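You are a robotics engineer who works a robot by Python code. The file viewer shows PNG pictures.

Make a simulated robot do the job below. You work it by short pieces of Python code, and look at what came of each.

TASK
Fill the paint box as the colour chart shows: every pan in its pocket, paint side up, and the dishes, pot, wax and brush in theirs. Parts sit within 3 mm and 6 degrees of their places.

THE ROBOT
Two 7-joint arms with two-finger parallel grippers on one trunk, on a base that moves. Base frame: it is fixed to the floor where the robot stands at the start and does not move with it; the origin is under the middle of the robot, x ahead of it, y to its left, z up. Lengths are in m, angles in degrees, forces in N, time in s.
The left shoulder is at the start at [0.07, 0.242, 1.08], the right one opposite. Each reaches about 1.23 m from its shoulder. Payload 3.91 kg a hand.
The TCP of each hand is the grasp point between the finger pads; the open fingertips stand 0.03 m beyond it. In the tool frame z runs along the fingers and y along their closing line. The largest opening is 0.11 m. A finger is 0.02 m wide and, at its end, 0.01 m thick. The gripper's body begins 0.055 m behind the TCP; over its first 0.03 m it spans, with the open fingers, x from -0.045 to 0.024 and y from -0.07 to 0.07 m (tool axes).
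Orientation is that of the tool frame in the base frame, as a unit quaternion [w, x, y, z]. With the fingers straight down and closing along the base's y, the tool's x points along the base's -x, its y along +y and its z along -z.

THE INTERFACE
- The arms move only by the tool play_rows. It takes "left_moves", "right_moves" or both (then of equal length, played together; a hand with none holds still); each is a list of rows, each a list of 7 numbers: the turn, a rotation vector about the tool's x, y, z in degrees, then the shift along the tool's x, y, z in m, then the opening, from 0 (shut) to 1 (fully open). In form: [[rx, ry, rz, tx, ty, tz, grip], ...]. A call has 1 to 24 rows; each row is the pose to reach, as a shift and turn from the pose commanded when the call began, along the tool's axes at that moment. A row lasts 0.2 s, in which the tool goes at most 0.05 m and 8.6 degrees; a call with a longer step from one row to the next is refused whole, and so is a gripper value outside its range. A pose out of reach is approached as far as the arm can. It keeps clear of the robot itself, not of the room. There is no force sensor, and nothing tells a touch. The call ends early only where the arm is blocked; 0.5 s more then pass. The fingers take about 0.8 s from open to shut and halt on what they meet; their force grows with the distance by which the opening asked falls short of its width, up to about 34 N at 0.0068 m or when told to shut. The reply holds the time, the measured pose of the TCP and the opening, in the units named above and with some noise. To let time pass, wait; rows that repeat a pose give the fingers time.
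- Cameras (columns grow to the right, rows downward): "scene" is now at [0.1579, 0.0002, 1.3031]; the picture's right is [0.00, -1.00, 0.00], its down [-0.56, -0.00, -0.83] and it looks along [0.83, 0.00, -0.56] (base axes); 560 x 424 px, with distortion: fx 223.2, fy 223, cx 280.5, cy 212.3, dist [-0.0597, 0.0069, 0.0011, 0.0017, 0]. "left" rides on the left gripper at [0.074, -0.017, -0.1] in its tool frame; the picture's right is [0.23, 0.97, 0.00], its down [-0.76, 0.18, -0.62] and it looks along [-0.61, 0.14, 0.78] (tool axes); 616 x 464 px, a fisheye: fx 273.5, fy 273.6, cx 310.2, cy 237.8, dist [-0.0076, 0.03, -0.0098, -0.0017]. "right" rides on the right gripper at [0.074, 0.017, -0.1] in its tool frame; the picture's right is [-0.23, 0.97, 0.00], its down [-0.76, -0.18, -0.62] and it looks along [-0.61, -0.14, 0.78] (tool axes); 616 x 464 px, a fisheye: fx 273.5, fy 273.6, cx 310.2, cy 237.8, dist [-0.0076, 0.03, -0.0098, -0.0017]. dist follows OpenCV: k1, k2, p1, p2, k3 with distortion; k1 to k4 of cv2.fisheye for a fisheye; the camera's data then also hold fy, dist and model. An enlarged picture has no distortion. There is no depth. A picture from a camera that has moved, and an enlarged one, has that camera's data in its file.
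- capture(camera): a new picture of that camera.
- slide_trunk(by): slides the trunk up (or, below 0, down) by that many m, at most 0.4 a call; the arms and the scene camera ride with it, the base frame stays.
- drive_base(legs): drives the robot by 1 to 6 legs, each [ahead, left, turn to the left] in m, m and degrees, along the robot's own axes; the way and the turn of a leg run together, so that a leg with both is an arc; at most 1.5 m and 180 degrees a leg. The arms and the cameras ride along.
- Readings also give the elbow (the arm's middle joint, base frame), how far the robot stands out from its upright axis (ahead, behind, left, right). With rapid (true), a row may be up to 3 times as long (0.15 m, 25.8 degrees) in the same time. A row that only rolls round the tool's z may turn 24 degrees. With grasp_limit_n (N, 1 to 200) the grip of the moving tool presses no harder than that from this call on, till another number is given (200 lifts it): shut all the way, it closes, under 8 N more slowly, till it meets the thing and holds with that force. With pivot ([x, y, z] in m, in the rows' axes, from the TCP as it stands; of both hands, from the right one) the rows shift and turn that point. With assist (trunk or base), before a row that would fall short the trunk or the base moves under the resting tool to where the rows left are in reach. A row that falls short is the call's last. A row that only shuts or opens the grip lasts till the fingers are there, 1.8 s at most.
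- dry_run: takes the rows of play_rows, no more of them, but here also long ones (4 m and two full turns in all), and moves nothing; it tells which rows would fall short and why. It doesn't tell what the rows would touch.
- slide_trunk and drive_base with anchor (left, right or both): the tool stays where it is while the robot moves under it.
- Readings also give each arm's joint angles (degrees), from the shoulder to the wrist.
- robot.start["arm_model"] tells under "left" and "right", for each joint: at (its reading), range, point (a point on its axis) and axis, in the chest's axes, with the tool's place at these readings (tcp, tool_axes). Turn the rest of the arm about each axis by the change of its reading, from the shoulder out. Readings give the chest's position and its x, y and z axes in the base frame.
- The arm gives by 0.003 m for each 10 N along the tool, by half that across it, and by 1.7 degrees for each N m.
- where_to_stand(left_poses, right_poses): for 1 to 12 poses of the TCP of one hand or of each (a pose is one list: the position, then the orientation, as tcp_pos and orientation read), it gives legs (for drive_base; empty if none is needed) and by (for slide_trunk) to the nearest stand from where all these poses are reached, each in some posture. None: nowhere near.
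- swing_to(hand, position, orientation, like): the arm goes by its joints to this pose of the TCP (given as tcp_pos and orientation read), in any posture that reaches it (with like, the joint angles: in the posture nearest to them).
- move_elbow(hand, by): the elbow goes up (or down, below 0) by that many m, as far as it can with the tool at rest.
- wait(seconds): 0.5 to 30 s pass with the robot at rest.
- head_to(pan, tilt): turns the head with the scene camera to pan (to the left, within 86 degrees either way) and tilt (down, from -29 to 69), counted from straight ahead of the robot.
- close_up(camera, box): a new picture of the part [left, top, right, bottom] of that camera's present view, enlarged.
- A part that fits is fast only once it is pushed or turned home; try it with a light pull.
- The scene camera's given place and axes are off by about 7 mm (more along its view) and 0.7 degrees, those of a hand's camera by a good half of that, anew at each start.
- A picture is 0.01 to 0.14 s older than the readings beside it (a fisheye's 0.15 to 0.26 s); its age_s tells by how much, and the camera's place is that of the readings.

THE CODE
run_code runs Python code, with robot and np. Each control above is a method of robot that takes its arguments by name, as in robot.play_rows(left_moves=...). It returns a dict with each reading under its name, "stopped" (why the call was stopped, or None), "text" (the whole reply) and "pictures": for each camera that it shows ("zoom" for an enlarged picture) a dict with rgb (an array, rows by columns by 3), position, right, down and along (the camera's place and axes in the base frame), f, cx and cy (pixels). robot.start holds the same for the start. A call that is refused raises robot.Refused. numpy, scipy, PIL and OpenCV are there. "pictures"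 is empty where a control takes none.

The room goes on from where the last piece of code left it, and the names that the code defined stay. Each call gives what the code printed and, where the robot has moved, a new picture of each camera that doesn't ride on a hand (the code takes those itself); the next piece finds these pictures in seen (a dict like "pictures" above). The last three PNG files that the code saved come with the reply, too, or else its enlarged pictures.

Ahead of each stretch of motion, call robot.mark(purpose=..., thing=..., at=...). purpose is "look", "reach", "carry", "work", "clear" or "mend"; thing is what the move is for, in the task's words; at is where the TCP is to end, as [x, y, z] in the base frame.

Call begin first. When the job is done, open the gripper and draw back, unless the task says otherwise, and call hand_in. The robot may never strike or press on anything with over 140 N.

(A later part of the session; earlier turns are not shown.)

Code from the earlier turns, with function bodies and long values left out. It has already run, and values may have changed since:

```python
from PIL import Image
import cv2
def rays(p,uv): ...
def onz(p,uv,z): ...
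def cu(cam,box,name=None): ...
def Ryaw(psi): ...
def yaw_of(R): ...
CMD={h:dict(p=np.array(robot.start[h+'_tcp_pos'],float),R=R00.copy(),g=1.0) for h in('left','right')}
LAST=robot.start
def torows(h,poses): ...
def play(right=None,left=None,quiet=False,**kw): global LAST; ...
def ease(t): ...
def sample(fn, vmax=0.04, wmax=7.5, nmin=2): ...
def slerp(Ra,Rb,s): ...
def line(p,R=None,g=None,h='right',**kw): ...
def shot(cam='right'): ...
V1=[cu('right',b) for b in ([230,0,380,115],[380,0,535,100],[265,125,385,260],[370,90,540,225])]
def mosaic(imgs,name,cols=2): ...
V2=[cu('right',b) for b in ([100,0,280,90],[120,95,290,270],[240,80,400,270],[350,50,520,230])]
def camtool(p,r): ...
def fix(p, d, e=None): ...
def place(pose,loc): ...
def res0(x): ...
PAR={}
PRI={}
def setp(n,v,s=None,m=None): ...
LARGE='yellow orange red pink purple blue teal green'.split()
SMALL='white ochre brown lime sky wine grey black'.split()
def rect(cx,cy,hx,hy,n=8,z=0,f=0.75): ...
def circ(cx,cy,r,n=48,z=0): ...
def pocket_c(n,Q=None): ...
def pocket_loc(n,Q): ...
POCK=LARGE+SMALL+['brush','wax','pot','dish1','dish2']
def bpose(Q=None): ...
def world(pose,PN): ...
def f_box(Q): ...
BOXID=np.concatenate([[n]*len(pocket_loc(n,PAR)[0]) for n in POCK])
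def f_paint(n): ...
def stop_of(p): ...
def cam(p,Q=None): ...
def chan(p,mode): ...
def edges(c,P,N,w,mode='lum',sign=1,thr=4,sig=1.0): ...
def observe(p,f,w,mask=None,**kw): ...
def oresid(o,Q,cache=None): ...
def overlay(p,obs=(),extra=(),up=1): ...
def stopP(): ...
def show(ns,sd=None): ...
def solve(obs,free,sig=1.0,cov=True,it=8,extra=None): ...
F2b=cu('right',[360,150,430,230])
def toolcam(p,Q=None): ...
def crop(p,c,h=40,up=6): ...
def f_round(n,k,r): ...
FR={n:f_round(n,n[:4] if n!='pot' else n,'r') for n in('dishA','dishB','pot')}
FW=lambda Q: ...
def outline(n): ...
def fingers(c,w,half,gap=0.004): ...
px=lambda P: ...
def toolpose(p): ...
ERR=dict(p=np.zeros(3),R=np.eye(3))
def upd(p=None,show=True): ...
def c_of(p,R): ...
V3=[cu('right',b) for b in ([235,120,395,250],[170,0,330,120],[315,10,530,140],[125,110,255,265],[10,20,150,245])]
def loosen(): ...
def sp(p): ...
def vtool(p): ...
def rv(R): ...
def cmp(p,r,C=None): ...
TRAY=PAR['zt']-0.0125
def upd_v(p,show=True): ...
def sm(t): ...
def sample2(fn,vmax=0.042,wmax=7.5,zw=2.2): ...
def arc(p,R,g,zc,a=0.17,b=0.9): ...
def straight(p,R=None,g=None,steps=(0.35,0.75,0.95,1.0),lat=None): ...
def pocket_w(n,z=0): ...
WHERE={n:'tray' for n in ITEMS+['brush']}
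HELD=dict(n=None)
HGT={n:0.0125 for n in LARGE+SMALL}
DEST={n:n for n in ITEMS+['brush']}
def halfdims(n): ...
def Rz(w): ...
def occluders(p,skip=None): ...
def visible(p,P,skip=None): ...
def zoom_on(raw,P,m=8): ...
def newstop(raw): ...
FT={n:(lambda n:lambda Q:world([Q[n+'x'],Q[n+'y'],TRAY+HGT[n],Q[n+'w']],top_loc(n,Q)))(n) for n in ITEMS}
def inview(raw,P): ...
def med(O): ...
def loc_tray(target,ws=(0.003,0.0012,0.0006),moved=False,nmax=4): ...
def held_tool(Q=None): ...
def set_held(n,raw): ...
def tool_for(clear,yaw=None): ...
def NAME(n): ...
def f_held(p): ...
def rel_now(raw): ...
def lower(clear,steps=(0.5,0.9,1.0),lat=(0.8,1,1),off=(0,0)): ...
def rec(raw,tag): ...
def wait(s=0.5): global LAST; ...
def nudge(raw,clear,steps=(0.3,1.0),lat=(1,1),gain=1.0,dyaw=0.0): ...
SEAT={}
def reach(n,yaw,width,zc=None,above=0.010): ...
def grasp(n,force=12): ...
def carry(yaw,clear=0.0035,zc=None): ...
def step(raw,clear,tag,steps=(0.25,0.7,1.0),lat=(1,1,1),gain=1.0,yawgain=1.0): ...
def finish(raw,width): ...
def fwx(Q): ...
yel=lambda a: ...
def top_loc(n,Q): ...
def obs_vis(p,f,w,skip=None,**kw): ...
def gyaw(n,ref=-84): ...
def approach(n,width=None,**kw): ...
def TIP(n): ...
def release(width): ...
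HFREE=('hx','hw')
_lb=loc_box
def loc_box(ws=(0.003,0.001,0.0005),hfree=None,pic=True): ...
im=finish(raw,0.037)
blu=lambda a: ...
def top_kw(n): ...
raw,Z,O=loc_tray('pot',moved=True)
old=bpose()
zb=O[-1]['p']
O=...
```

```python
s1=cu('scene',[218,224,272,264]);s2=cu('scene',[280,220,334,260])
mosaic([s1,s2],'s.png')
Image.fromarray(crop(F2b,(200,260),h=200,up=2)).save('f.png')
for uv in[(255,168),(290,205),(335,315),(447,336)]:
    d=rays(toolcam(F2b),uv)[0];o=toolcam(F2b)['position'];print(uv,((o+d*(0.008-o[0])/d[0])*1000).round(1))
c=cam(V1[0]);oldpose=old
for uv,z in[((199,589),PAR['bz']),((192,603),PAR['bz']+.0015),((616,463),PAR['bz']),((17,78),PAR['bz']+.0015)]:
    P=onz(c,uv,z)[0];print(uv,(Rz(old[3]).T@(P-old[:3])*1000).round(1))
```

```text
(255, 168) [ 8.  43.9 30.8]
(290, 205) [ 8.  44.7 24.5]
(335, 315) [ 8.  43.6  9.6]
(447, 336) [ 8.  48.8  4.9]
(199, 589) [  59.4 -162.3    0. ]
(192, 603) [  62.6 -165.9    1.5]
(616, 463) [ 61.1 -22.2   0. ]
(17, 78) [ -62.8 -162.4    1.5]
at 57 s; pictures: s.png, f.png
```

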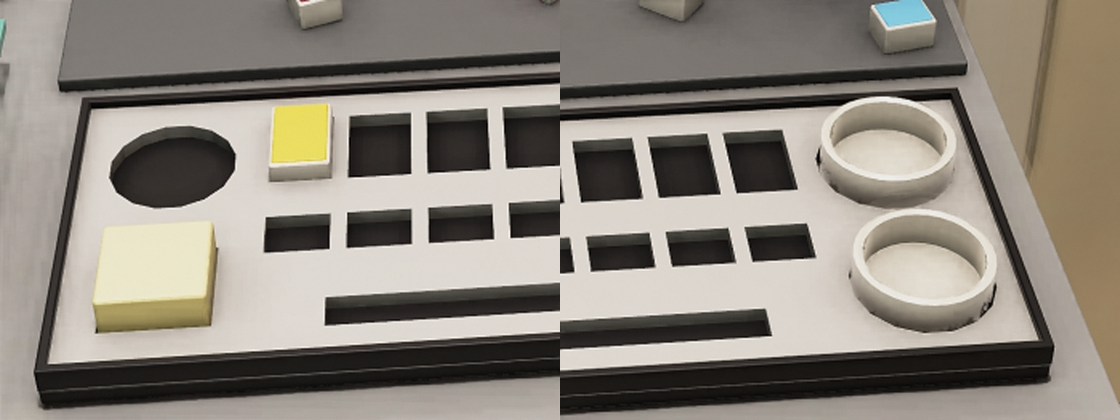

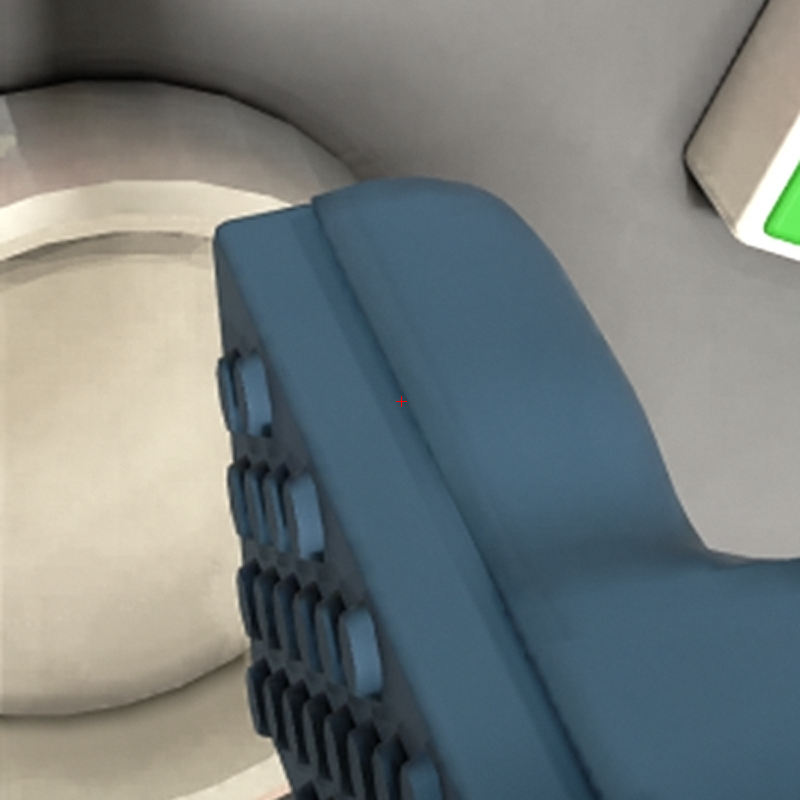

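```python
setp('rimX',0.0594,1);setp('rimH',0.002,1)
def f_rim(top,pose):
    def f(Q):
        y=np.linspace(-0.15,0.15,120);return world(pose,(np.c_[np.full(120,Q['rimX']),y,np.full(120,Q['rimH']*top)],np.tile([1.,0,0],(120,1))))
    return f
Or=[observe(V1[0],f_rim(0,old),0.002,sign=-1),observe(V1[3],f_rim(0,old),0.002,sign=-1),observe(V3[4],f_rim(1,old),0.002,sign=-1),observe(zb,f_rim(1,bpose()),0.002,sign=-1)]
sd=solve(Or,['rimX','rimH'],sig=0.5);show(['rimX','rimH'],sd);print(med(Or))
def loc_tray(target,ws=(0.003,0.0012,0.0006),moved=False,nmax=4):
    raw=shot();newstop(raw);tp=vtool(raw)[0]
    cand=[n for n in LARGE+SMALL if WHERE[n]=='tray' and n!=target and n!='white']
    cand=[n for n in cand if (inview(raw,FT[n](PAR)[0])&visible(raw,FT[n](PAR)[0],n)).mean()>0.9]
    cand.sort(key=lambda n:np.hypot(PAR[n+'x']-tp[0],PAR[n+'y']-tp[1]));cand=cand[:nmax]
    Z={n:zoom_on(raw,FT[n](PAR)[0],14) for n in cand+[target]}
    free=np.array([not any(WHERE[m]=='box' and DEST[m]==b for m in WHERE) for b in POCK]);fm=free[[POCK.index(b) for b in BOXID]]
    Pb=f_box(PAR)[0];k=inview(raw,Pb)&visible(raw,Pb)&fm;zb=None
    if k.sum()>40:
        d=np.linalg.norm(Pb-cam(raw)['position'],axis=1);ang=((Pb-cam(raw)['position'])@cam(raw)['along'])/d
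        j=np.argmax(np.where(k,ang-2*d,-9));zb=zoom_on(raw,Pb[k&(np.linalg.norm(Pb-Pb[j],axis=1)<0.09)],4)
    ob=bpose()
    for n_,s_ in(('bx',0.0005),('by',0.0005),('bw',0.004)): PRI[n_]=(PAR[n_],s_)
    for i,w in enumerate(ws):
        O=[obs_vis(Z[n],FT[n],min(w,0.002),skip=n,**top_kw(n)) for n in Z if not(moved and n==target and i==0 and cand)]
        if zb is not None: O.append(observe(zb,f_box,w,mask=fm&visible(zb,Pb)))
        fr=[target+'x',target+'y']+([] if target in FR else [target+'w']) if (moved and (i>0 or not cand)) else []
        if zb is not None and len(cand)>=2 and i>0: fr=fr+['bx','by','bw']
        sd=solve(O,sp(raw)+fr,sig=0.5,it=5)
    print('loc',cand,[len(o['idx']) for o in O],med(O),'sd z %.2f'%(sd[sp(raw)[5]]*1000),'box moved',((np.array(bpose())-ob)*[1000,1000,1000,57.3]).round(2))
    return raw,Z,O
im=grasp('pot');mosaic([im],'g.png',1)
```

```text
rimX=59.87(0.01), rimH=3.14(0.03)
[0.06 0.15 0.04 0.06]
t=59.2 tcp [ 0.8736 -0.1024  0.8556] err mm [-1.73  0.08  1.65] rot err [-0.35  0.15 -0.16] w 0.0391 q [88.5, 31.5, -91.1, 86.8, -91.4, 87.8, -40.8]
loc ['lime', 'ochre', 'black', 'blue'] [56, 56, 56, 56, 47, 326] [0.79 1.16 0.62 0.35 0.83 0.12] sd z 0.02 box moved [ 0.05  0.05  0.   -0.02]
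held pot [-0.71 -0.14  7.41] X axis in tool [ 0.0013  1.     -0.0023] Z [-0.0023 -0.0023 -1.    ]
vtool [ 0.8744 -0.102   0.8571] yaw -84.07 tilt [-0.14  0.12] ERR [-0.9   0.5   3.14] [-0.33  0.12 -0.23]
at 59 s; pictures: scene, g.png
```

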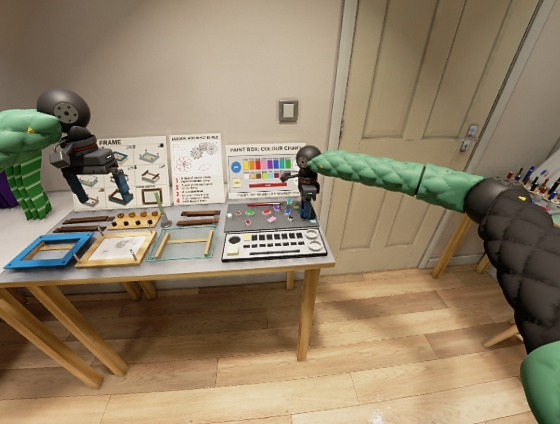

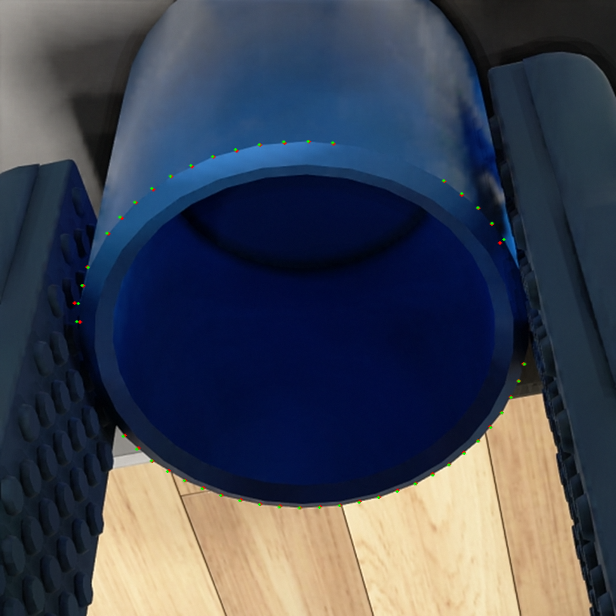

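```python
def loc_box(ws=(0.003,0.001,0.0005),hfree=None,pic=True):
    if hfree is None: hfree=('hx','hy','hz','hw') if not pic else HFREE
    return _lb(ws,hfree,pic)
raw=carry(-84,0.004)
zb2=zoom_on(raw,circ(*pocket_w('pot')[:2],0.022,32,PAR['bz'])[0],10)
tp,tR=vtool(raw);op,oR=held_tool();Pbot=tp+(circ(0,0,0.02,96,-HGT['pot'])[0]@oR.T+op)@tR.T
mosaic([overlay(zb2,extra=[Pbot],up=2)],'g.png',1)
```

```text
12 rows
locbox [43, 12, 79, 42] [0.16 0.19 0.32 0.82] held [-0.72 -0.14  7.41] hw 0.00
  REL bottom-pocket mm [-0.84  0.28  2.16] yaw 0.69 tilt [-0.1  -0.57]
vtool [0.7243 0.1508 0.8667] yaw -84.08 tilt [0.43 0.07] ERR [-1.81  0.2   1.3 ] [ 0.25  0.08 -0.31]
at 63 s; pictures: scene, o.png, g.png
```

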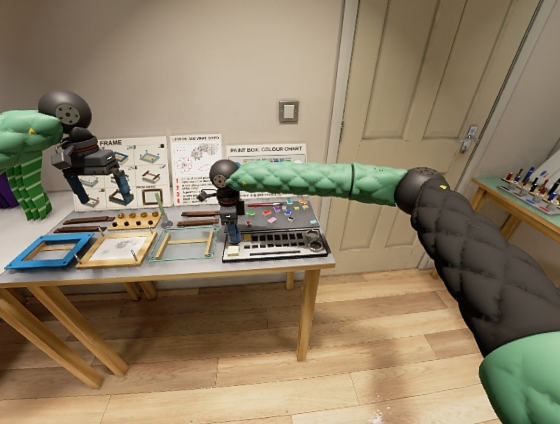

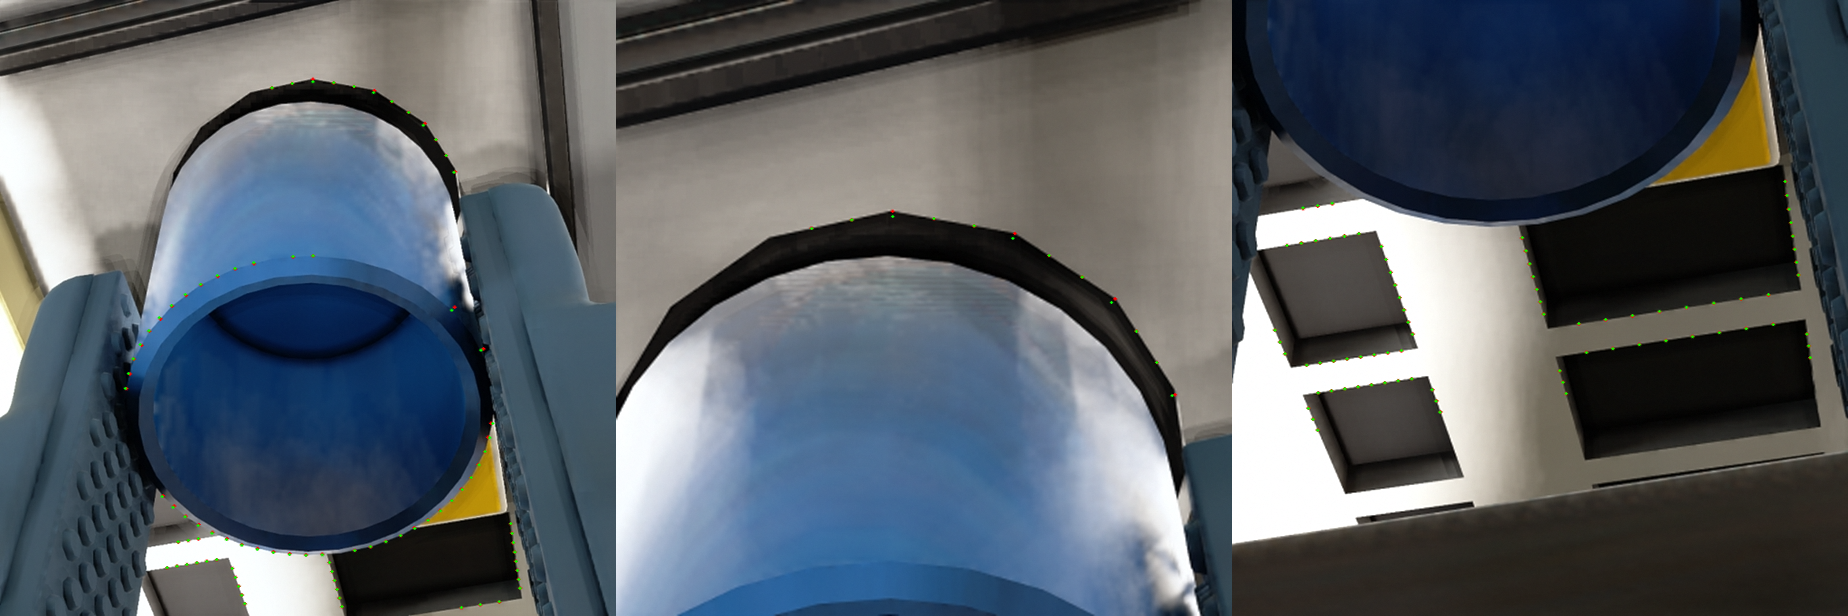

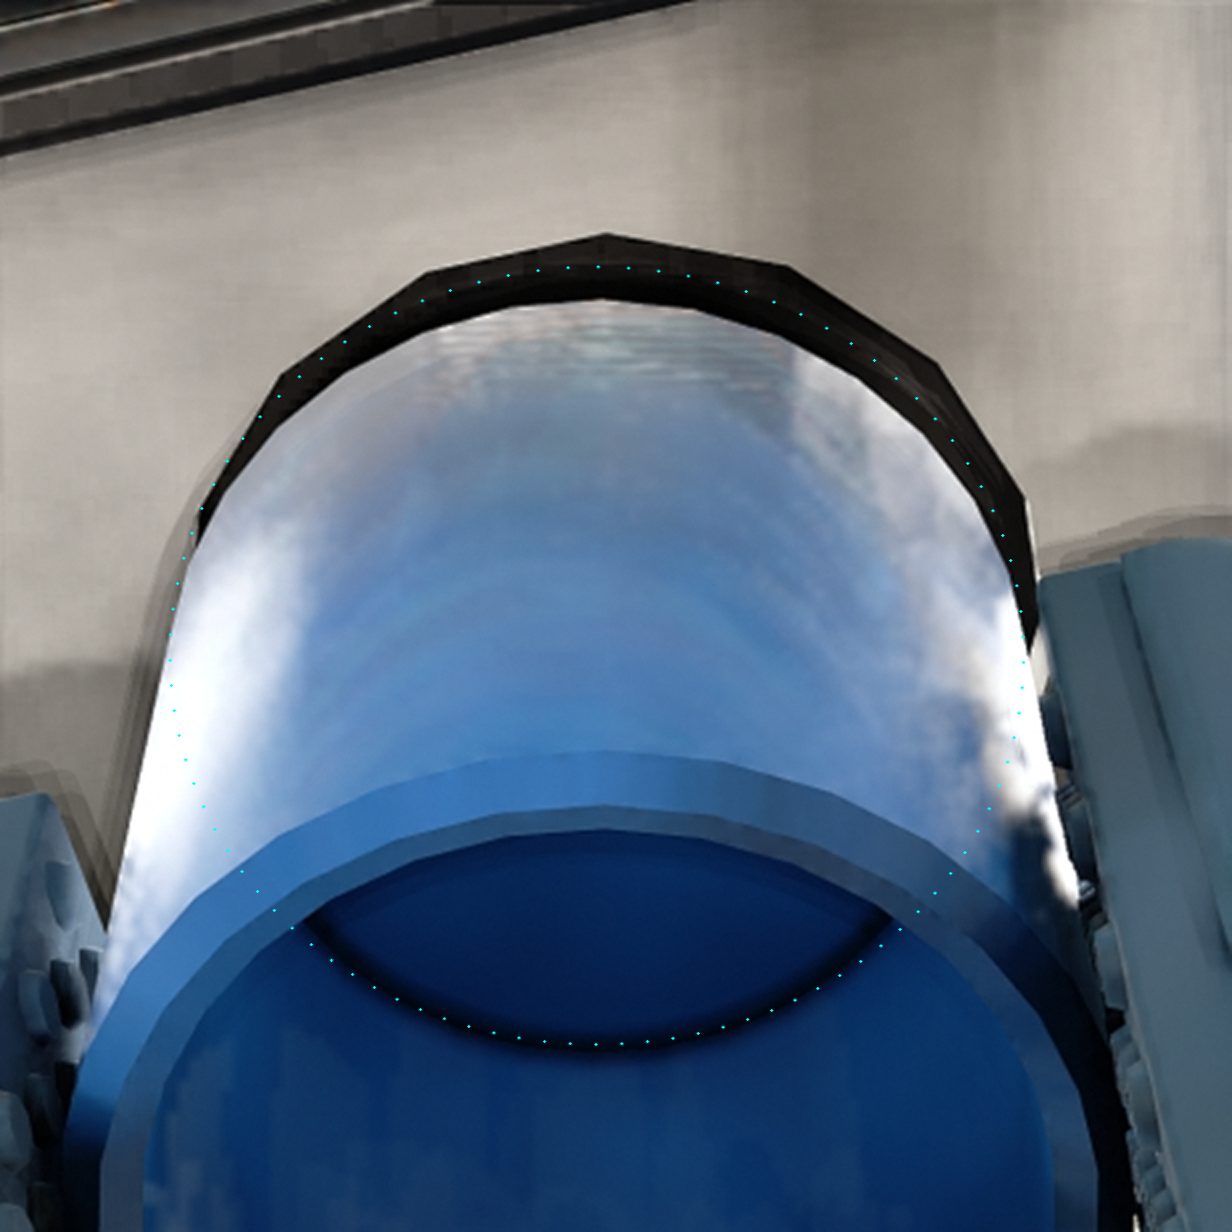

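```python
Pb0=circ(0.8749,-0.1030,0.02,96,TRAY)[0]
i1=overlay(V1[2],extra=[Pb0],up=3)[450:1250,500:1100];i2=overlay(V2[1],extra=[Pb0],up=3)[750:1450,450:1150]
s1=cu('scene',[222,226,246,252])
mosaic([i1,i2,s1],'g.png',3)
```

```text
at 63 s; pictures: none, as the robot has not moved
```

View /workdir/runs/start0/g.png

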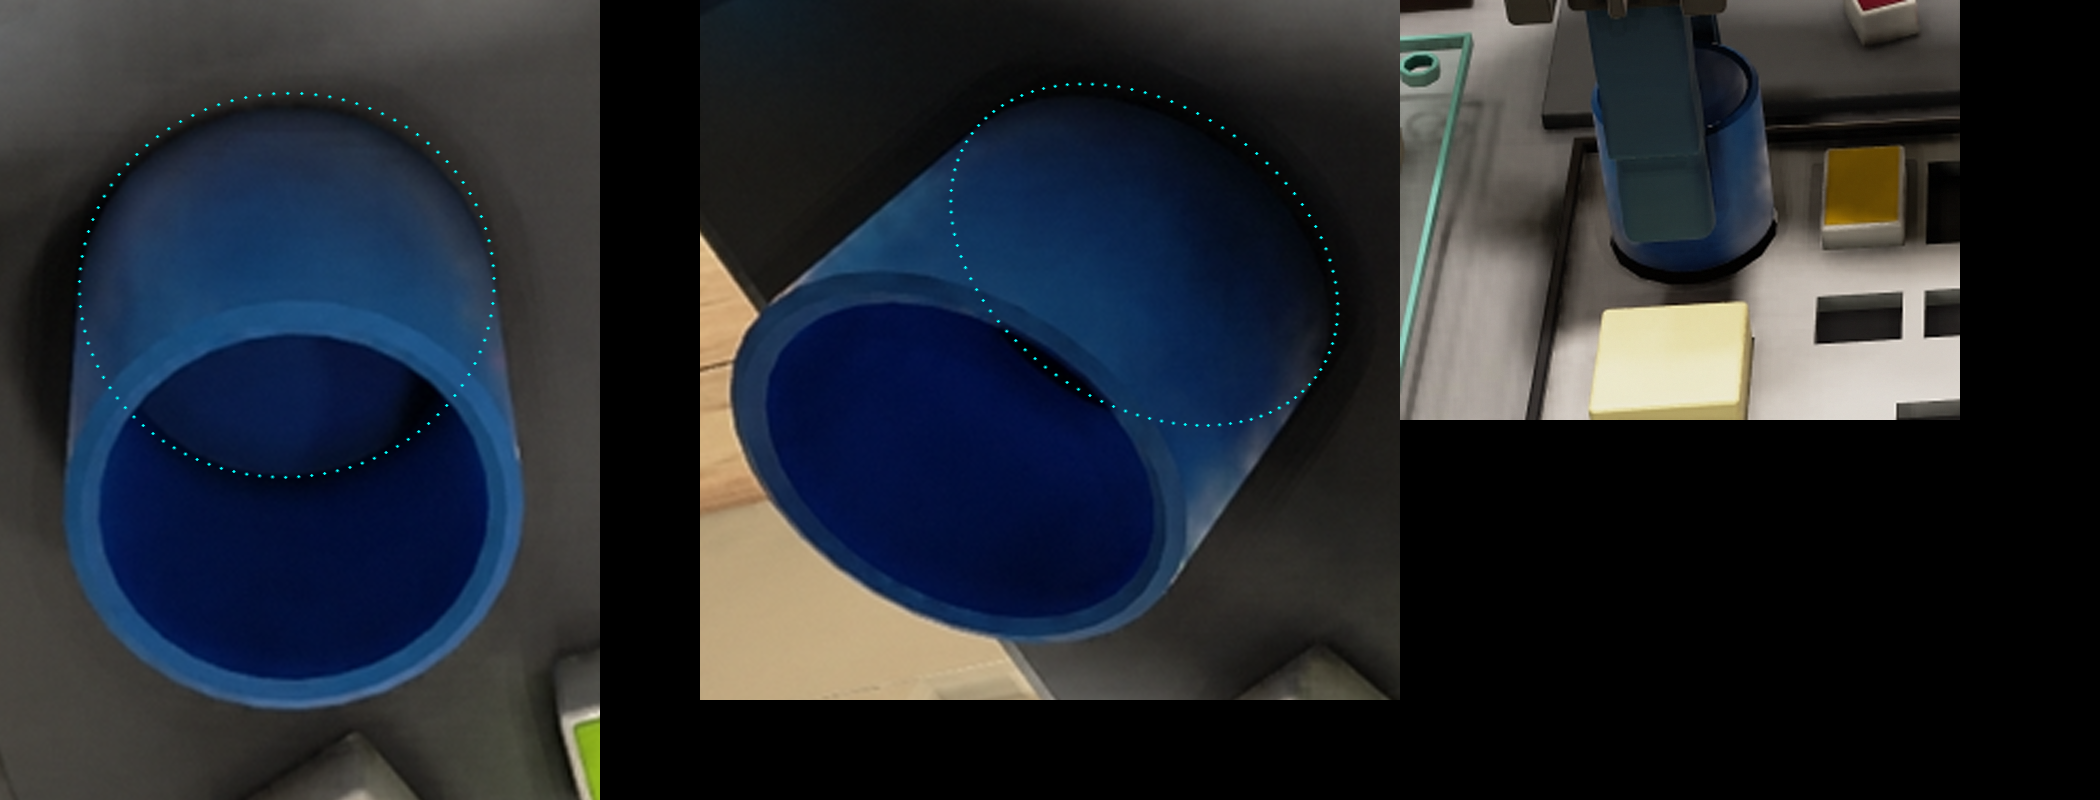

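```python
raw=step(raw,-0.0025,'in')
```

```text
move mm [ 0.86 -0.2  -4.66] dyaw 0.00
locbox [25, 71, 44] [0.29 0.39 0.78] held [-0.69 -0.14  7.41] hw 0.00
  REL bottom-pocket mm [-0.05  0.16 -2.13] yaw 0.61 tilt [-0.   -0.48]
vtool [0.7252 0.1508 0.8624] yaw -84.15 tilt [0.34 0.16] ERR [-1.79  0.4   1.68] [ 0.16  0.16 -0.39]
  q [88.2, 14.5, -90.8, 95.6, -92.2, 88.4, -15.0]
at 64 s; pictures: scene, o.png
```

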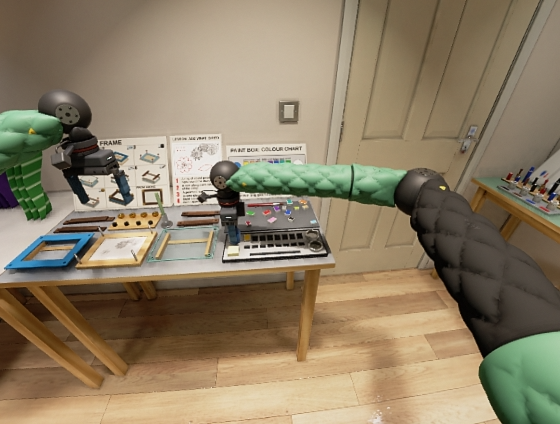

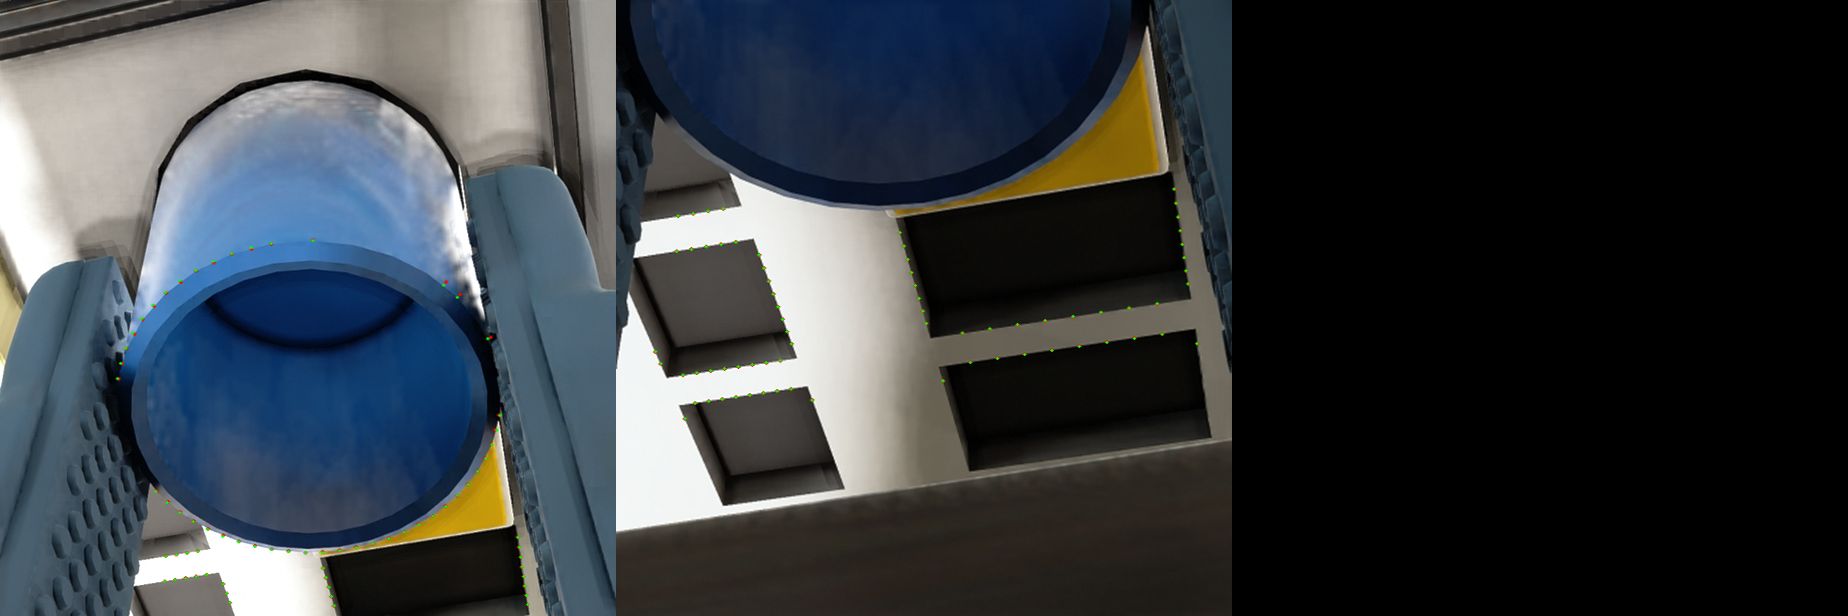

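```python
def TIP(n): return 0.0072 if n in LARGE else 0.0068
def reach(n,yaw,width,zc=None,above=0.010,a=0.17):
    top=TRAY+HGT[n];p=[PAR[n+'x'],PAR[n+'y'],top+0.03+above]
    robot.mark(purpose='reach',thing=NAME(n),at=[float(p[0]),float(p[1]),float(TRAY+TIP(n)+0.03)])
    ERR['p']=np.array([-0.0018,0.0004,0.003])
    pc,Rcmd=c_of(p,Ryaw(yaw));HELD['gyaw']=yaw
    rows=arc(pc,Rcmd,width/0.11,zc or pc[2]+0.018,a=a,b=0.85);print(len(rows),'rows')
    play(rows,quiet=True);wait()
nudge(raw,-0.0053,steps=(0.6,1.0),lat=(1,1),gain=0.5)
im=release(0.050)
mosaic([im]+approach('green',zc=0.899,a=0.26),'o.png',3)
```

```text
move mm [ 0.03 -0.07 -3.17] dyaw 0.00
locbox [31, 82, 55] [0.16 0.29 0.43] held [-0.67 -0.18  8.82] hw 0.00
  REL bottom-pocket mm [-0.15 -0.08 -6.05] yaw 0.70 tilt [-0.02 -0.43]
vtool [0.7252 0.1506 0.8599] yaw -84.07 tilt [0.29 0.14] ERR [-1.88  0.26  2.34] [ 0.1   0.14 -0.3 ]
13 rows
loc ['brown', 'wine', 'red', 'pink'] [56, 56, 0, 56, 56, 379] [0.68 0.35 0.62 0.4  0.08] sd z 0.02 box moved [-0.04 -0.15  0.    0.13]
vtool [0.8842 0.1171 0.8587] yaw -24.04 tilt [-0.16 -0.03] ERR [-2.47  1.9   2.69] [-0.06  0.11 -0.33]
  map change 0.04 0.06 0.07
at 69 s; pictures: scene, o.png
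```

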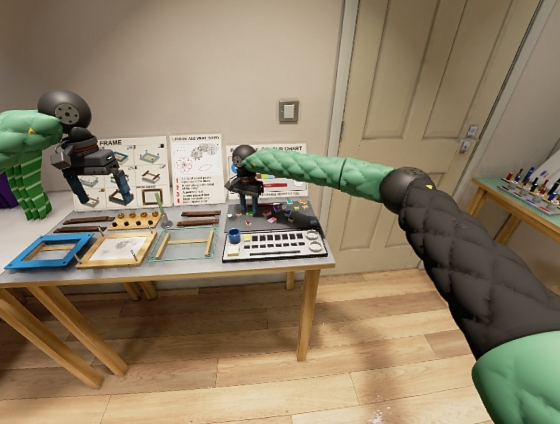

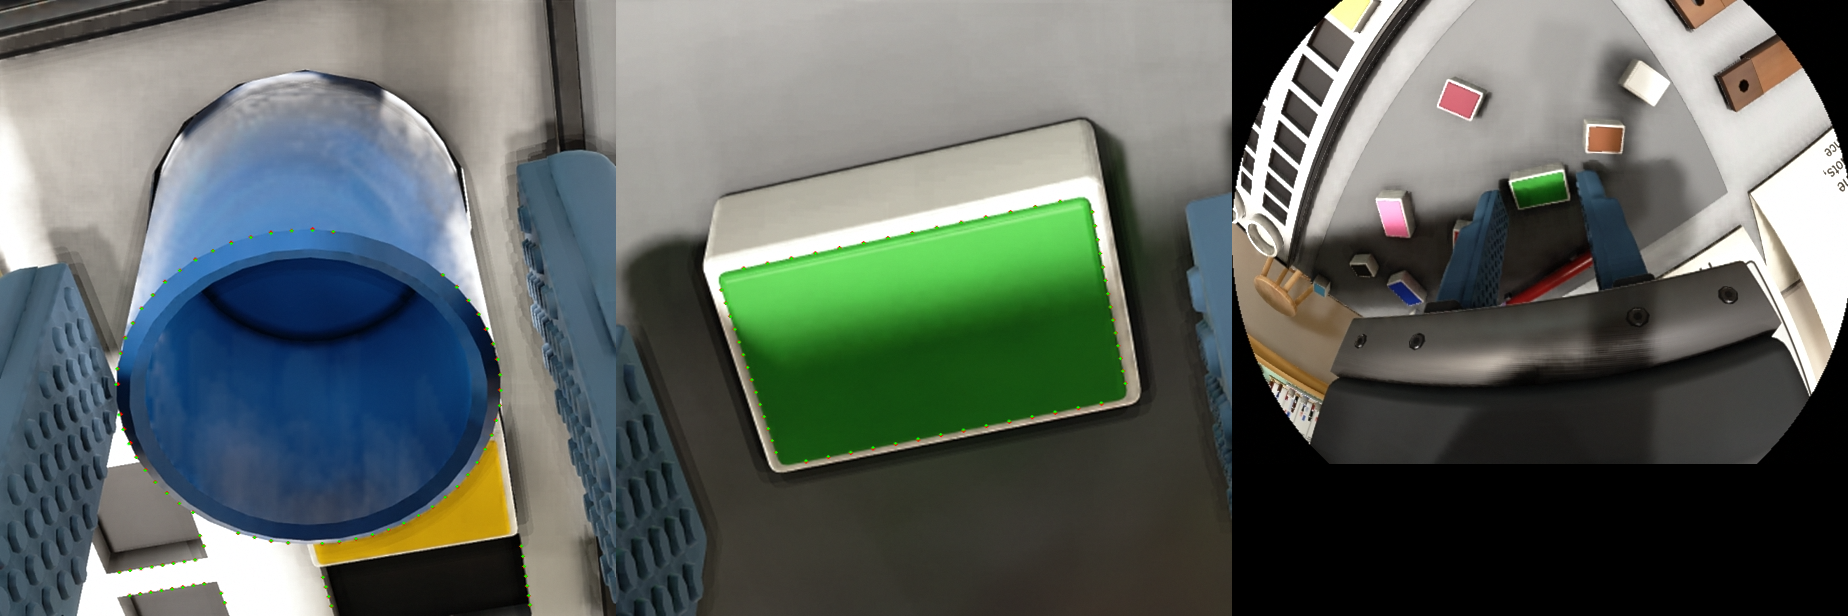

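```python
def tips(raw): return (vtool(raw)[0][2]-0.03-PAR['bz'])
def goal_depth():
    n=HELD['n'];below=PAR['hz']+HGT[n]-0.03
    return 0.0043-below if n in LARGE else -0.0022
def pick_and_start(n):
    im=grasp(n)
    assert abs(LAST['right_grip_width']-(0.0304 if n in LARGE else 0.0154))<0.0015 and abs(PAR['hy'])<0.001 and abs(PAR['hx'])<0.003 and 0.022<PAR['hz']<0.0265
    raw=carry(-84,0.004);d,yw,tl=rel_now(raw)
    assert np.abs(d[:2]).max()<0.004 and abs(yw)<2 and abs(PAR['hx']-PRI['hx'][0])<0.0004
    raw=step(raw,goal_depth(),'in');print('  tips %.2f'%(tips(raw)*1000),'goal %.2f'%(goal_depth()*1000))
    return raw
raw=pick_and_start('green')
```

```text
t=70.9 tcp [0.8853 0.1143 0.8439] err mm [-2.07  0.5   2.87] rot err [-0.24 -0.2   0.08] w 0.0306 q [87.4, 11.4, -91.0, 73.3, -92.7, 87.4, -94.4]
loc ['brown', 'wine', 'red', 'pink'] [56, 56, 0, 56, 52, 267] [0.56 0.55 0.45 0.53 0.07] sd z 0.02 box moved [-0.04 -0.03  0.    0.03]
held green [ 0.11 -0.22 24.97] X axis in tool [ 0.0043  1.     -0.0016] Z [ 0.0048 -0.0016 -1.    ]
vtool [0.8854 0.1158 0.844 ] yaw -23.63 tilt [0.02 0.29] ERR [-1.96  1.97  2.95] [-0.03  0.4  -0.01]
13 rows
locbox [24, 132, 338, 46] [0.39 0.39 0.09 1.04] held [ 0.15 -0.22 24.97] hw -0.16
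  REL bottom-pocket mm [-0.5  -1.58  3.59] yaw 0.26 tilt [-0.13 -0.13]
vtool [ 0.7509 -0.0742  0.855 ] yaw -84.68 tilt [ 0.4 -0. ] ERR [-2.37  0.22  2.54] [0.1  0.28 0.09]
  move mm [ 0.34  1.62 -6.76] dyaw -0.26
locbox [18, 129, 370, 45] [0.56 0.47 0.17 0.75] held [ 0.19 -0.22 24.97] hw -0.16
  REL bottom-pocket mm [ 0.32 -0.24 -3.45] yaw -0.25 tilt [-0.42 -0.09]
vtool [ 0.7514 -0.0729  0.848 ] yaw -85.19 tilt [ 0.39 -0.29] ERR [-2.22 -0.02  2.26] [ 0.1  -0.01 -0.16]
  q [87.8, 35.9, -91.2, 105.1, -93.1, 87.4, -25.6]
  tips 4.02 goal -3.17
at 76 s; pictures: scene, o.png
```

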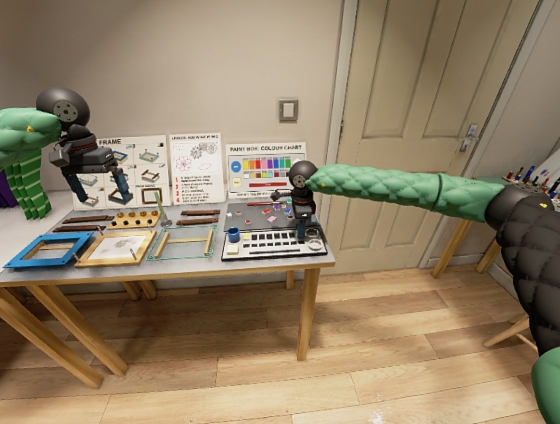

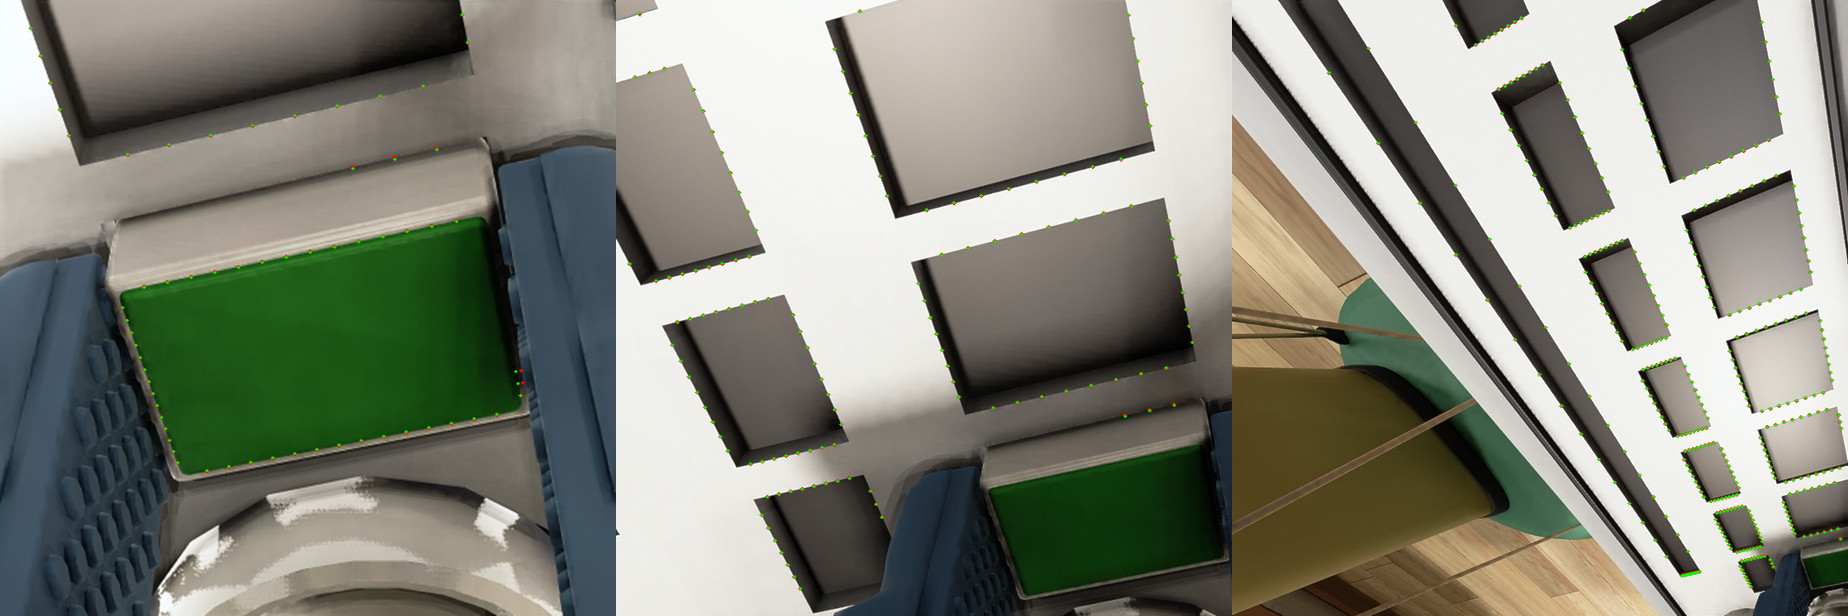

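```python
def release(width,raw=None):
    n=HELD['n'];C=CMD['right']
    robot.mark(purpose='clear',thing=NAME(n),at=[float(v) for v in C['p']+ERR['p']])
    play([(C['p'],C['R'],width/0.11)],quiet=True)
    if raw is not None: PAR['hz']+=rel_now(raw)[0][2]+0.0054
    for k,v in zip(('hx','hy','hz','hw'),(0.001,0.001,0.001,0.03)): PRI[k]=(PAR[k],v)
    raw,Zs,O=loc_box(ws=(0.002,0.0007),pic=False);SEAT[n]=rel_now(raw);im=overlay(Zs[0],O)
    WHERE[n]='box';HELD['n']=None
    return im
_step=step
def step(raw,clear,tag,**kw):
    kw.setdefault('gain',0.88);kw.setdefault('yawgain',0.55);return _step(raw,clear,tag,**kw)
im=release(0.037,raw)
mosaic([im]+approach('teal'),'o.png',3)
```

```text
locbox [21, 126, 375, 56] [1.15 0.47 0.2  0.42] held [ 0.59 -0.07 27.39] hw -0.19
  REL bottom-pocket mm [ 0.46  0.02 -5.11] yaw -0.22 tilt [-0.39 -0.04]
vtool [ 0.7514 -0.073   0.8487] yaw -85.19 tilt [ 0.34 -0.27] ERR [-2.22 -0.14  3.02] [ 0.04  0.01 -0.16]
10 rows
loc ['grey', 'orange', 'purple', 'blue'] [56, 56, 56, 56, 56, 275] [0.64 0.88 0.36 0.35 0.32 0.2 ] sd z 0.05 box moved [ 0.23  0.07  0.   -0.07]
vtool [ 0.9739 -0.0428  0.859 ] yaw -81.42 tilt [0.08 0.01] ERR [-1.42  0.75  3.01] [ 0.12  0.02 -0.3 ]
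  map change -0.2 0.07 0.09
at 79 s; pictures: scene, o.png
```

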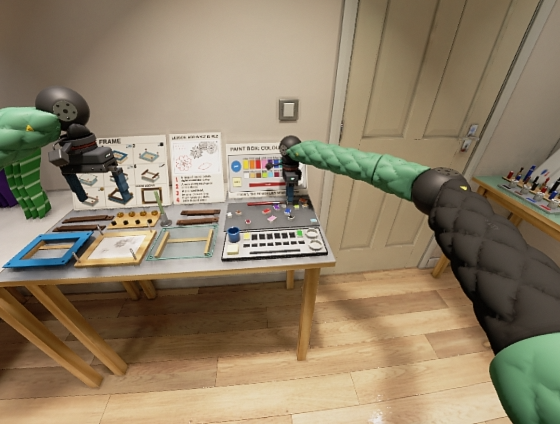

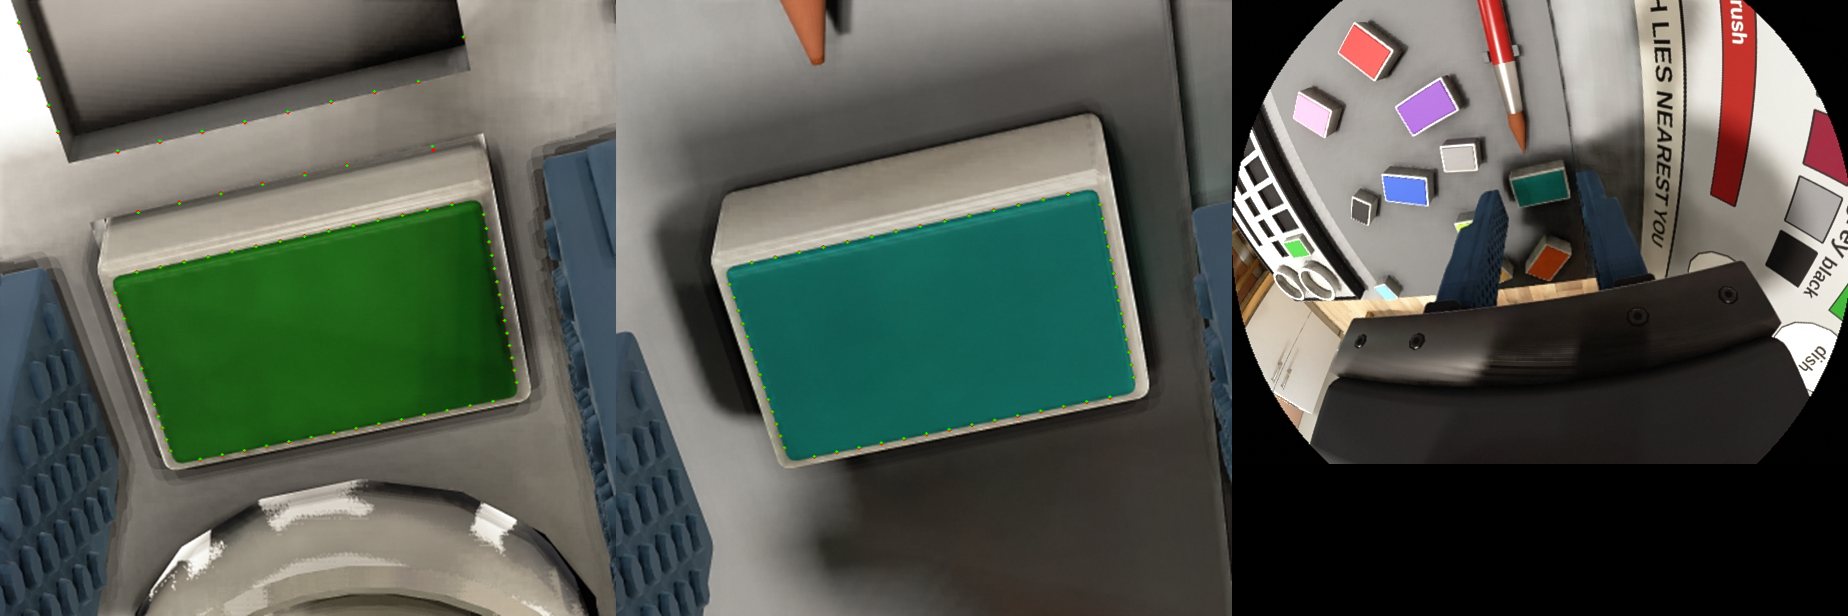

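```python
def is_in(raw):
    d,yw,tl=rel_now(raw);n=HELD['n']
    return d[2]<(-0.0022 if n in LARGE else -0.0013) and abs(PAR['hx']-PRI['hx'][0])<0.0004 and np.abs(d[:2]).max()<0.001 and (n not in LARGE or tips(raw)>0.0034)
def do(n,nxt,**kw):
    global raw
    raw=pick_and_start(n)
    if not is_in(raw): print('NOT IN');return
    done(nxt,**kw)
def done(nxt,**kw):
    n=HELD['n']
    if n in SMALL:
        nudge(raw,-0.005,steps=(0.6,1.0),lat=(1,1),gain=0.6);im=release(0.021)
    else: im=release(0.037,raw)
    d=SEAT[n][0]
    if not(d[2]<-0.004 and np.abs(d[:2]).max()<0.001): print('CHECK SEAT');mosaic([im],'o.png',1);return
    mosaic([im]+(approach(nxt,**kw) if nxt else []),'o.png',3)
do('teal','blue')
```

```text
t=81.1 tcp [ 0.9725 -0.0436  0.8435] err mm [-2.26  0.26  2.79] rot err [-0.2  -0.   -0.03] w 0.0303 q [88.0, 19.0, -90.9, 65.6, -91.6, 87.6, -52.5]
loc ['grey', 'purple', 'blue', 'black'] [56, 56, 56, 56, 56, 224] [0.74 0.43 0.28 0.52 0.36 0.18] sd z 0.04 box moved [ 0.11  0.18  0.   -0.06]
held teal [-0.08 -0.12 24.46] X axis in tool [ 0.0018  1.     -0.0008] Z [-0.0038 -0.0008 -1.    ]
vtool [ 0.9729 -0.0429  0.8435] yaw -80.96 tilt [-0.22  0.01] ERR [-1.86  1.    2.77] [-0.1   0.03 -0.07]
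10 rows
locbox [21, 132, 342, 47] [0.82 0.37 0.13 0.53] held [-0.03 -0.12 24.46] hw -0.05
  REL bottom-pocket mm [ 0.19 -0.6   3.86] yaw 0.18 tilt [ 0.03 -0.02]
vtool [ 0.7491 -0.0467  0.8548] yaw -84.65 tilt [-0.2   0.06] ERR [-1.59  0.36  2.64] [-0.08  0.07  0.05]
  move mm [-0.21  0.51 -6.52] dyaw 0.00
locbox [14, 121, 334, 47] [1.02 0.4  0.15 0.63] held [-0.07 -0.12 24.46] hw -0.08
  REL bottom-pocket mm [-0.1  -0.08 -2.81] yaw 0.22 tilt [ 0.12 -0.02]
vtool [ 0.7488 -0.0462  0.8481] yaw -84.63 tilt [-0.22  0.15] ERR [-1.65  0.39  2.48] [-0.1   0.16  0.07]
  q [88.1, 33.2, -92.1, 104.2, -92.8, 87.3, -24.5]
  tips 4.14 goal -2.66
locbox [17, 121, 327, 56] [0.75 0.46 0.2  0.38] held [ 0.04 -0.04 26.54] hw -0.14
  REL bottom-pocket mm [-0.14 -0.15 -5.45] yaw -0.23 tilt [ 0.2  -0.01]
vtool [ 0.7488 -0.0463  0.8476] yaw -85.14 tilt [-0.23  0.23] ERR [-1.7   0.22  1.93] [-0.11  0.23 -0.44]
8 rows
loc ['grey', 'purple', 'pink', 'orange'] [56, 56, 56, 56, 56, 297] [1.03 0.36 0.79 0.52 0.23 0.1 ] sd z 0.02 box moved [-0.15 -0.19  0.    0.11]
vtool [ 0.8923 -0.0347  0.8578] yaw -103.98 tilt [-0.02 -0.33] ERR [-1.36  0.69  1.75] [-0.14 -0.1  -0.2 ]
  map change 0.03 0.06 0.04
at 89 s; pictures: scene, o.png
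```

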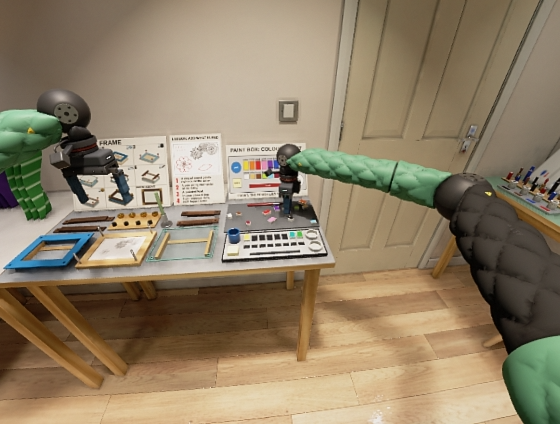

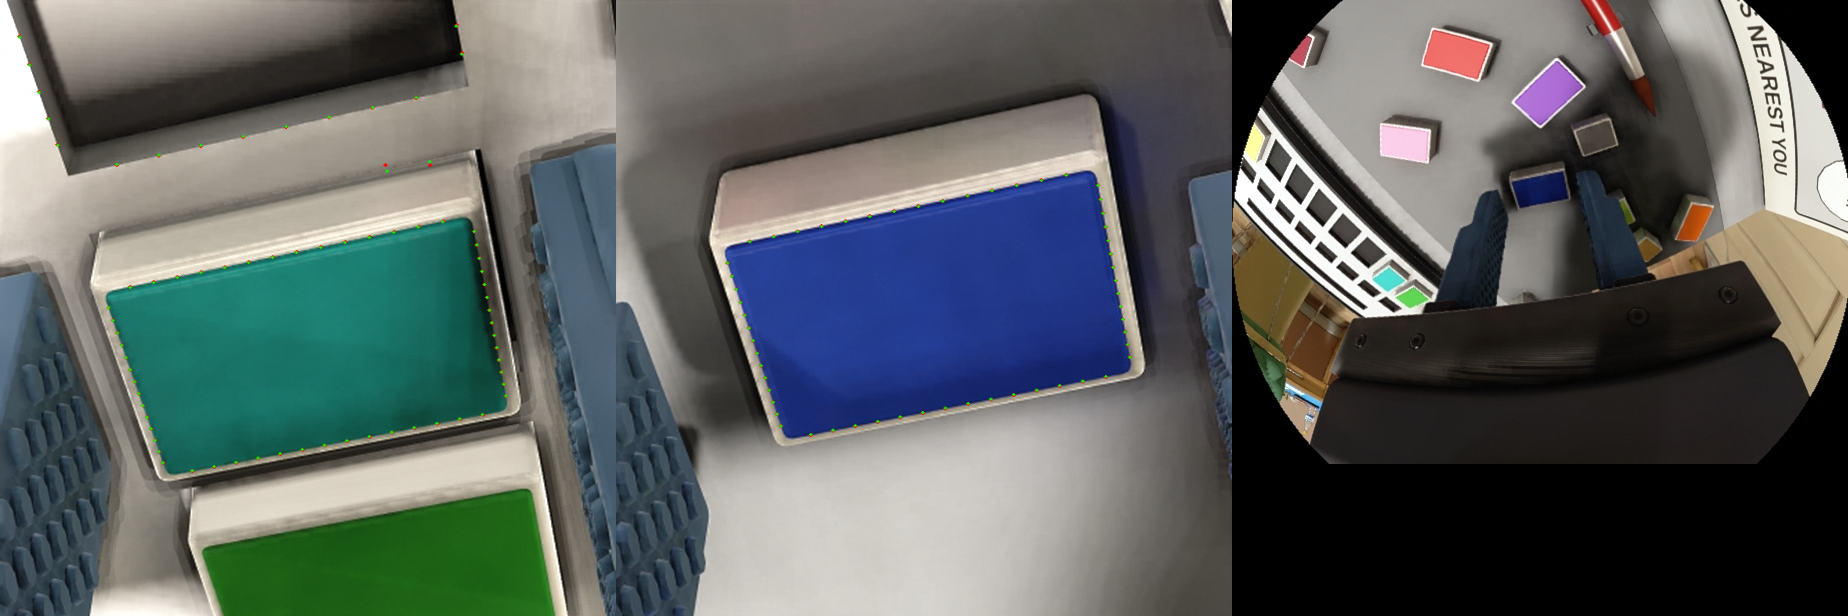

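```python
def room(n,width=None):
    width=width or (0.039 if n in LARGE else 0.024);out={}
    F=[place([PAR[n+'x'],PAR[n+'y'],0,PAR[n+'w']],[[s*width/2,.0105,0],[s*(width/2+.012),.0105,0],[s*(width/2+.012),-.0105,0],[s*width/2,-.0105,0]])[:,:2] for s in(1,-1)]
    dense=lambda P:np.concatenate([np.linspace(P[i],P[(i+1)%len(P)],40) for i in range(len(P))])
    for m in LARGE+SMALL:
        if m!=n and WHERE[m]=='tray':
            d=min(-cv2.pointPolygonTest((outline(m)*1000).astype(np.float32),tuple(map(float,q*1000)),True) for f in F for q in dense(f))
            if d<8: out[m]=round(d,1)
    return out
for n in LARGE+SMALL:
    if WHERE[n]=='tray': print(n,room(n))
do('blue','purple')
```

```text
orange {'ochre': 5.2}
red {'wine': 6.4}
pink {'red': 7.5}
purple {}
blue {'grey': 3.9, 'black': 1.8}
white {'brown': 1.4}
ochre {'orange': -2.9}
brown {'white': 3.0}
lime {}
sky {}
wine {'red': -1.2}
grey {'purple': -3.3}
black {'blue': 6.8}
t=90.7 tcp [ 0.8921 -0.0362  0.8432] err mm [-1.11 -0.53  1.23] rot err [-0.28  0.08  0.02] w 0.0304 q [87.4, 24.6, -90.7, 81.1, -92.3, 87.6, -19.6]
loc ['grey', 'purple', 'pink', 'orange'] [56, 56, 56, 56, 55, 277] [1.15 0.34 0.82 0.63 0.43 0.1 ] sd z 0.02 box moved [-0.02  0.02  0.    0.01]
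held blue [ 0.55 -0.17 26.05] X axis in tool [ 0.0088  1.     -0.0018] Z [ 0.0016 -0.0018 -1.    ]
vtool [ 0.8917 -0.035   0.8451] yaw -104.00 tilt [0.11 0.08] ERR [-1.47  0.68  3.1 ] [-0.02 -0.02 -0.01]
9 rows
locbox [23, 142, 351, 46] [0.69 0.39 0.18 0.46] held [ 0.54 -0.17 26.05] hw -0.02
  REL bottom-pocket mm [-0.73 -0.75  3.35] yaw -0.11 tilt [0.17 0.07]
vtool [ 0.7459 -0.0218  0.8559] yaw -85.18 tilt [-0.    0.27] ERR [-2.02 -0.07  2.44] [-0.11  0.14 -0.14]
  move mm [ 0.58  0.71 -7.59] dyaw 0.00
locbox [15, 128, 340, 46] [0.36 0.36 0.2  0.44] held [ 0.53 -0.17 26.05] hw -0.03
  REL bottom-pocket mm [ 0.37  0.2  -4.22] yaw -0.06 tilt [0.36 0.08]
vtool [ 0.747  -0.0207  0.8483] yaw -85.13 tilt [-0.04  0.46] ERR [-1.47  0.31  2.47] [-0.14  0.32 -0.09]
  q [86.9, 30.9, -91.0, 103.2, -93.3, 88.0, -22.5]
  tips 4.33 goal -4.25
locbox [15, 118, 339, 56] [0.45 0.35 0.22 0.36] held [ 0.89 -0.49 26.64] hw 0.03
  REL bottom-pocket mm [ 0.02  0.14 -5.37] yaw -0.12 tilt [0.12 0.17]
vtool [ 0.7469 -0.0211  0.8477] yaw -85.14 tilt [-0.1   0.22] ERR [-1.62 -0.08  1.92] [-0.21  0.08 -0.1 ]
9 rows
loc ['grey', 'pink', 'red'] [56, 56, 3, 56, 368] [0.91 0.56 3.48 0.38 0.15] sd z 0.05 box moved [-0.32  0.17  0.   -0.01]
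vtool [0.9183 0.0114 0.8587] yaw -71.78 tilt [ 0.19 -0.05] ERR [-2.73  1.15  2.65] [-0.01  0.03 -0.3 ]
  map change -0.05 0.04 -0.01
at 98 s; pictures: scene, o.png
```

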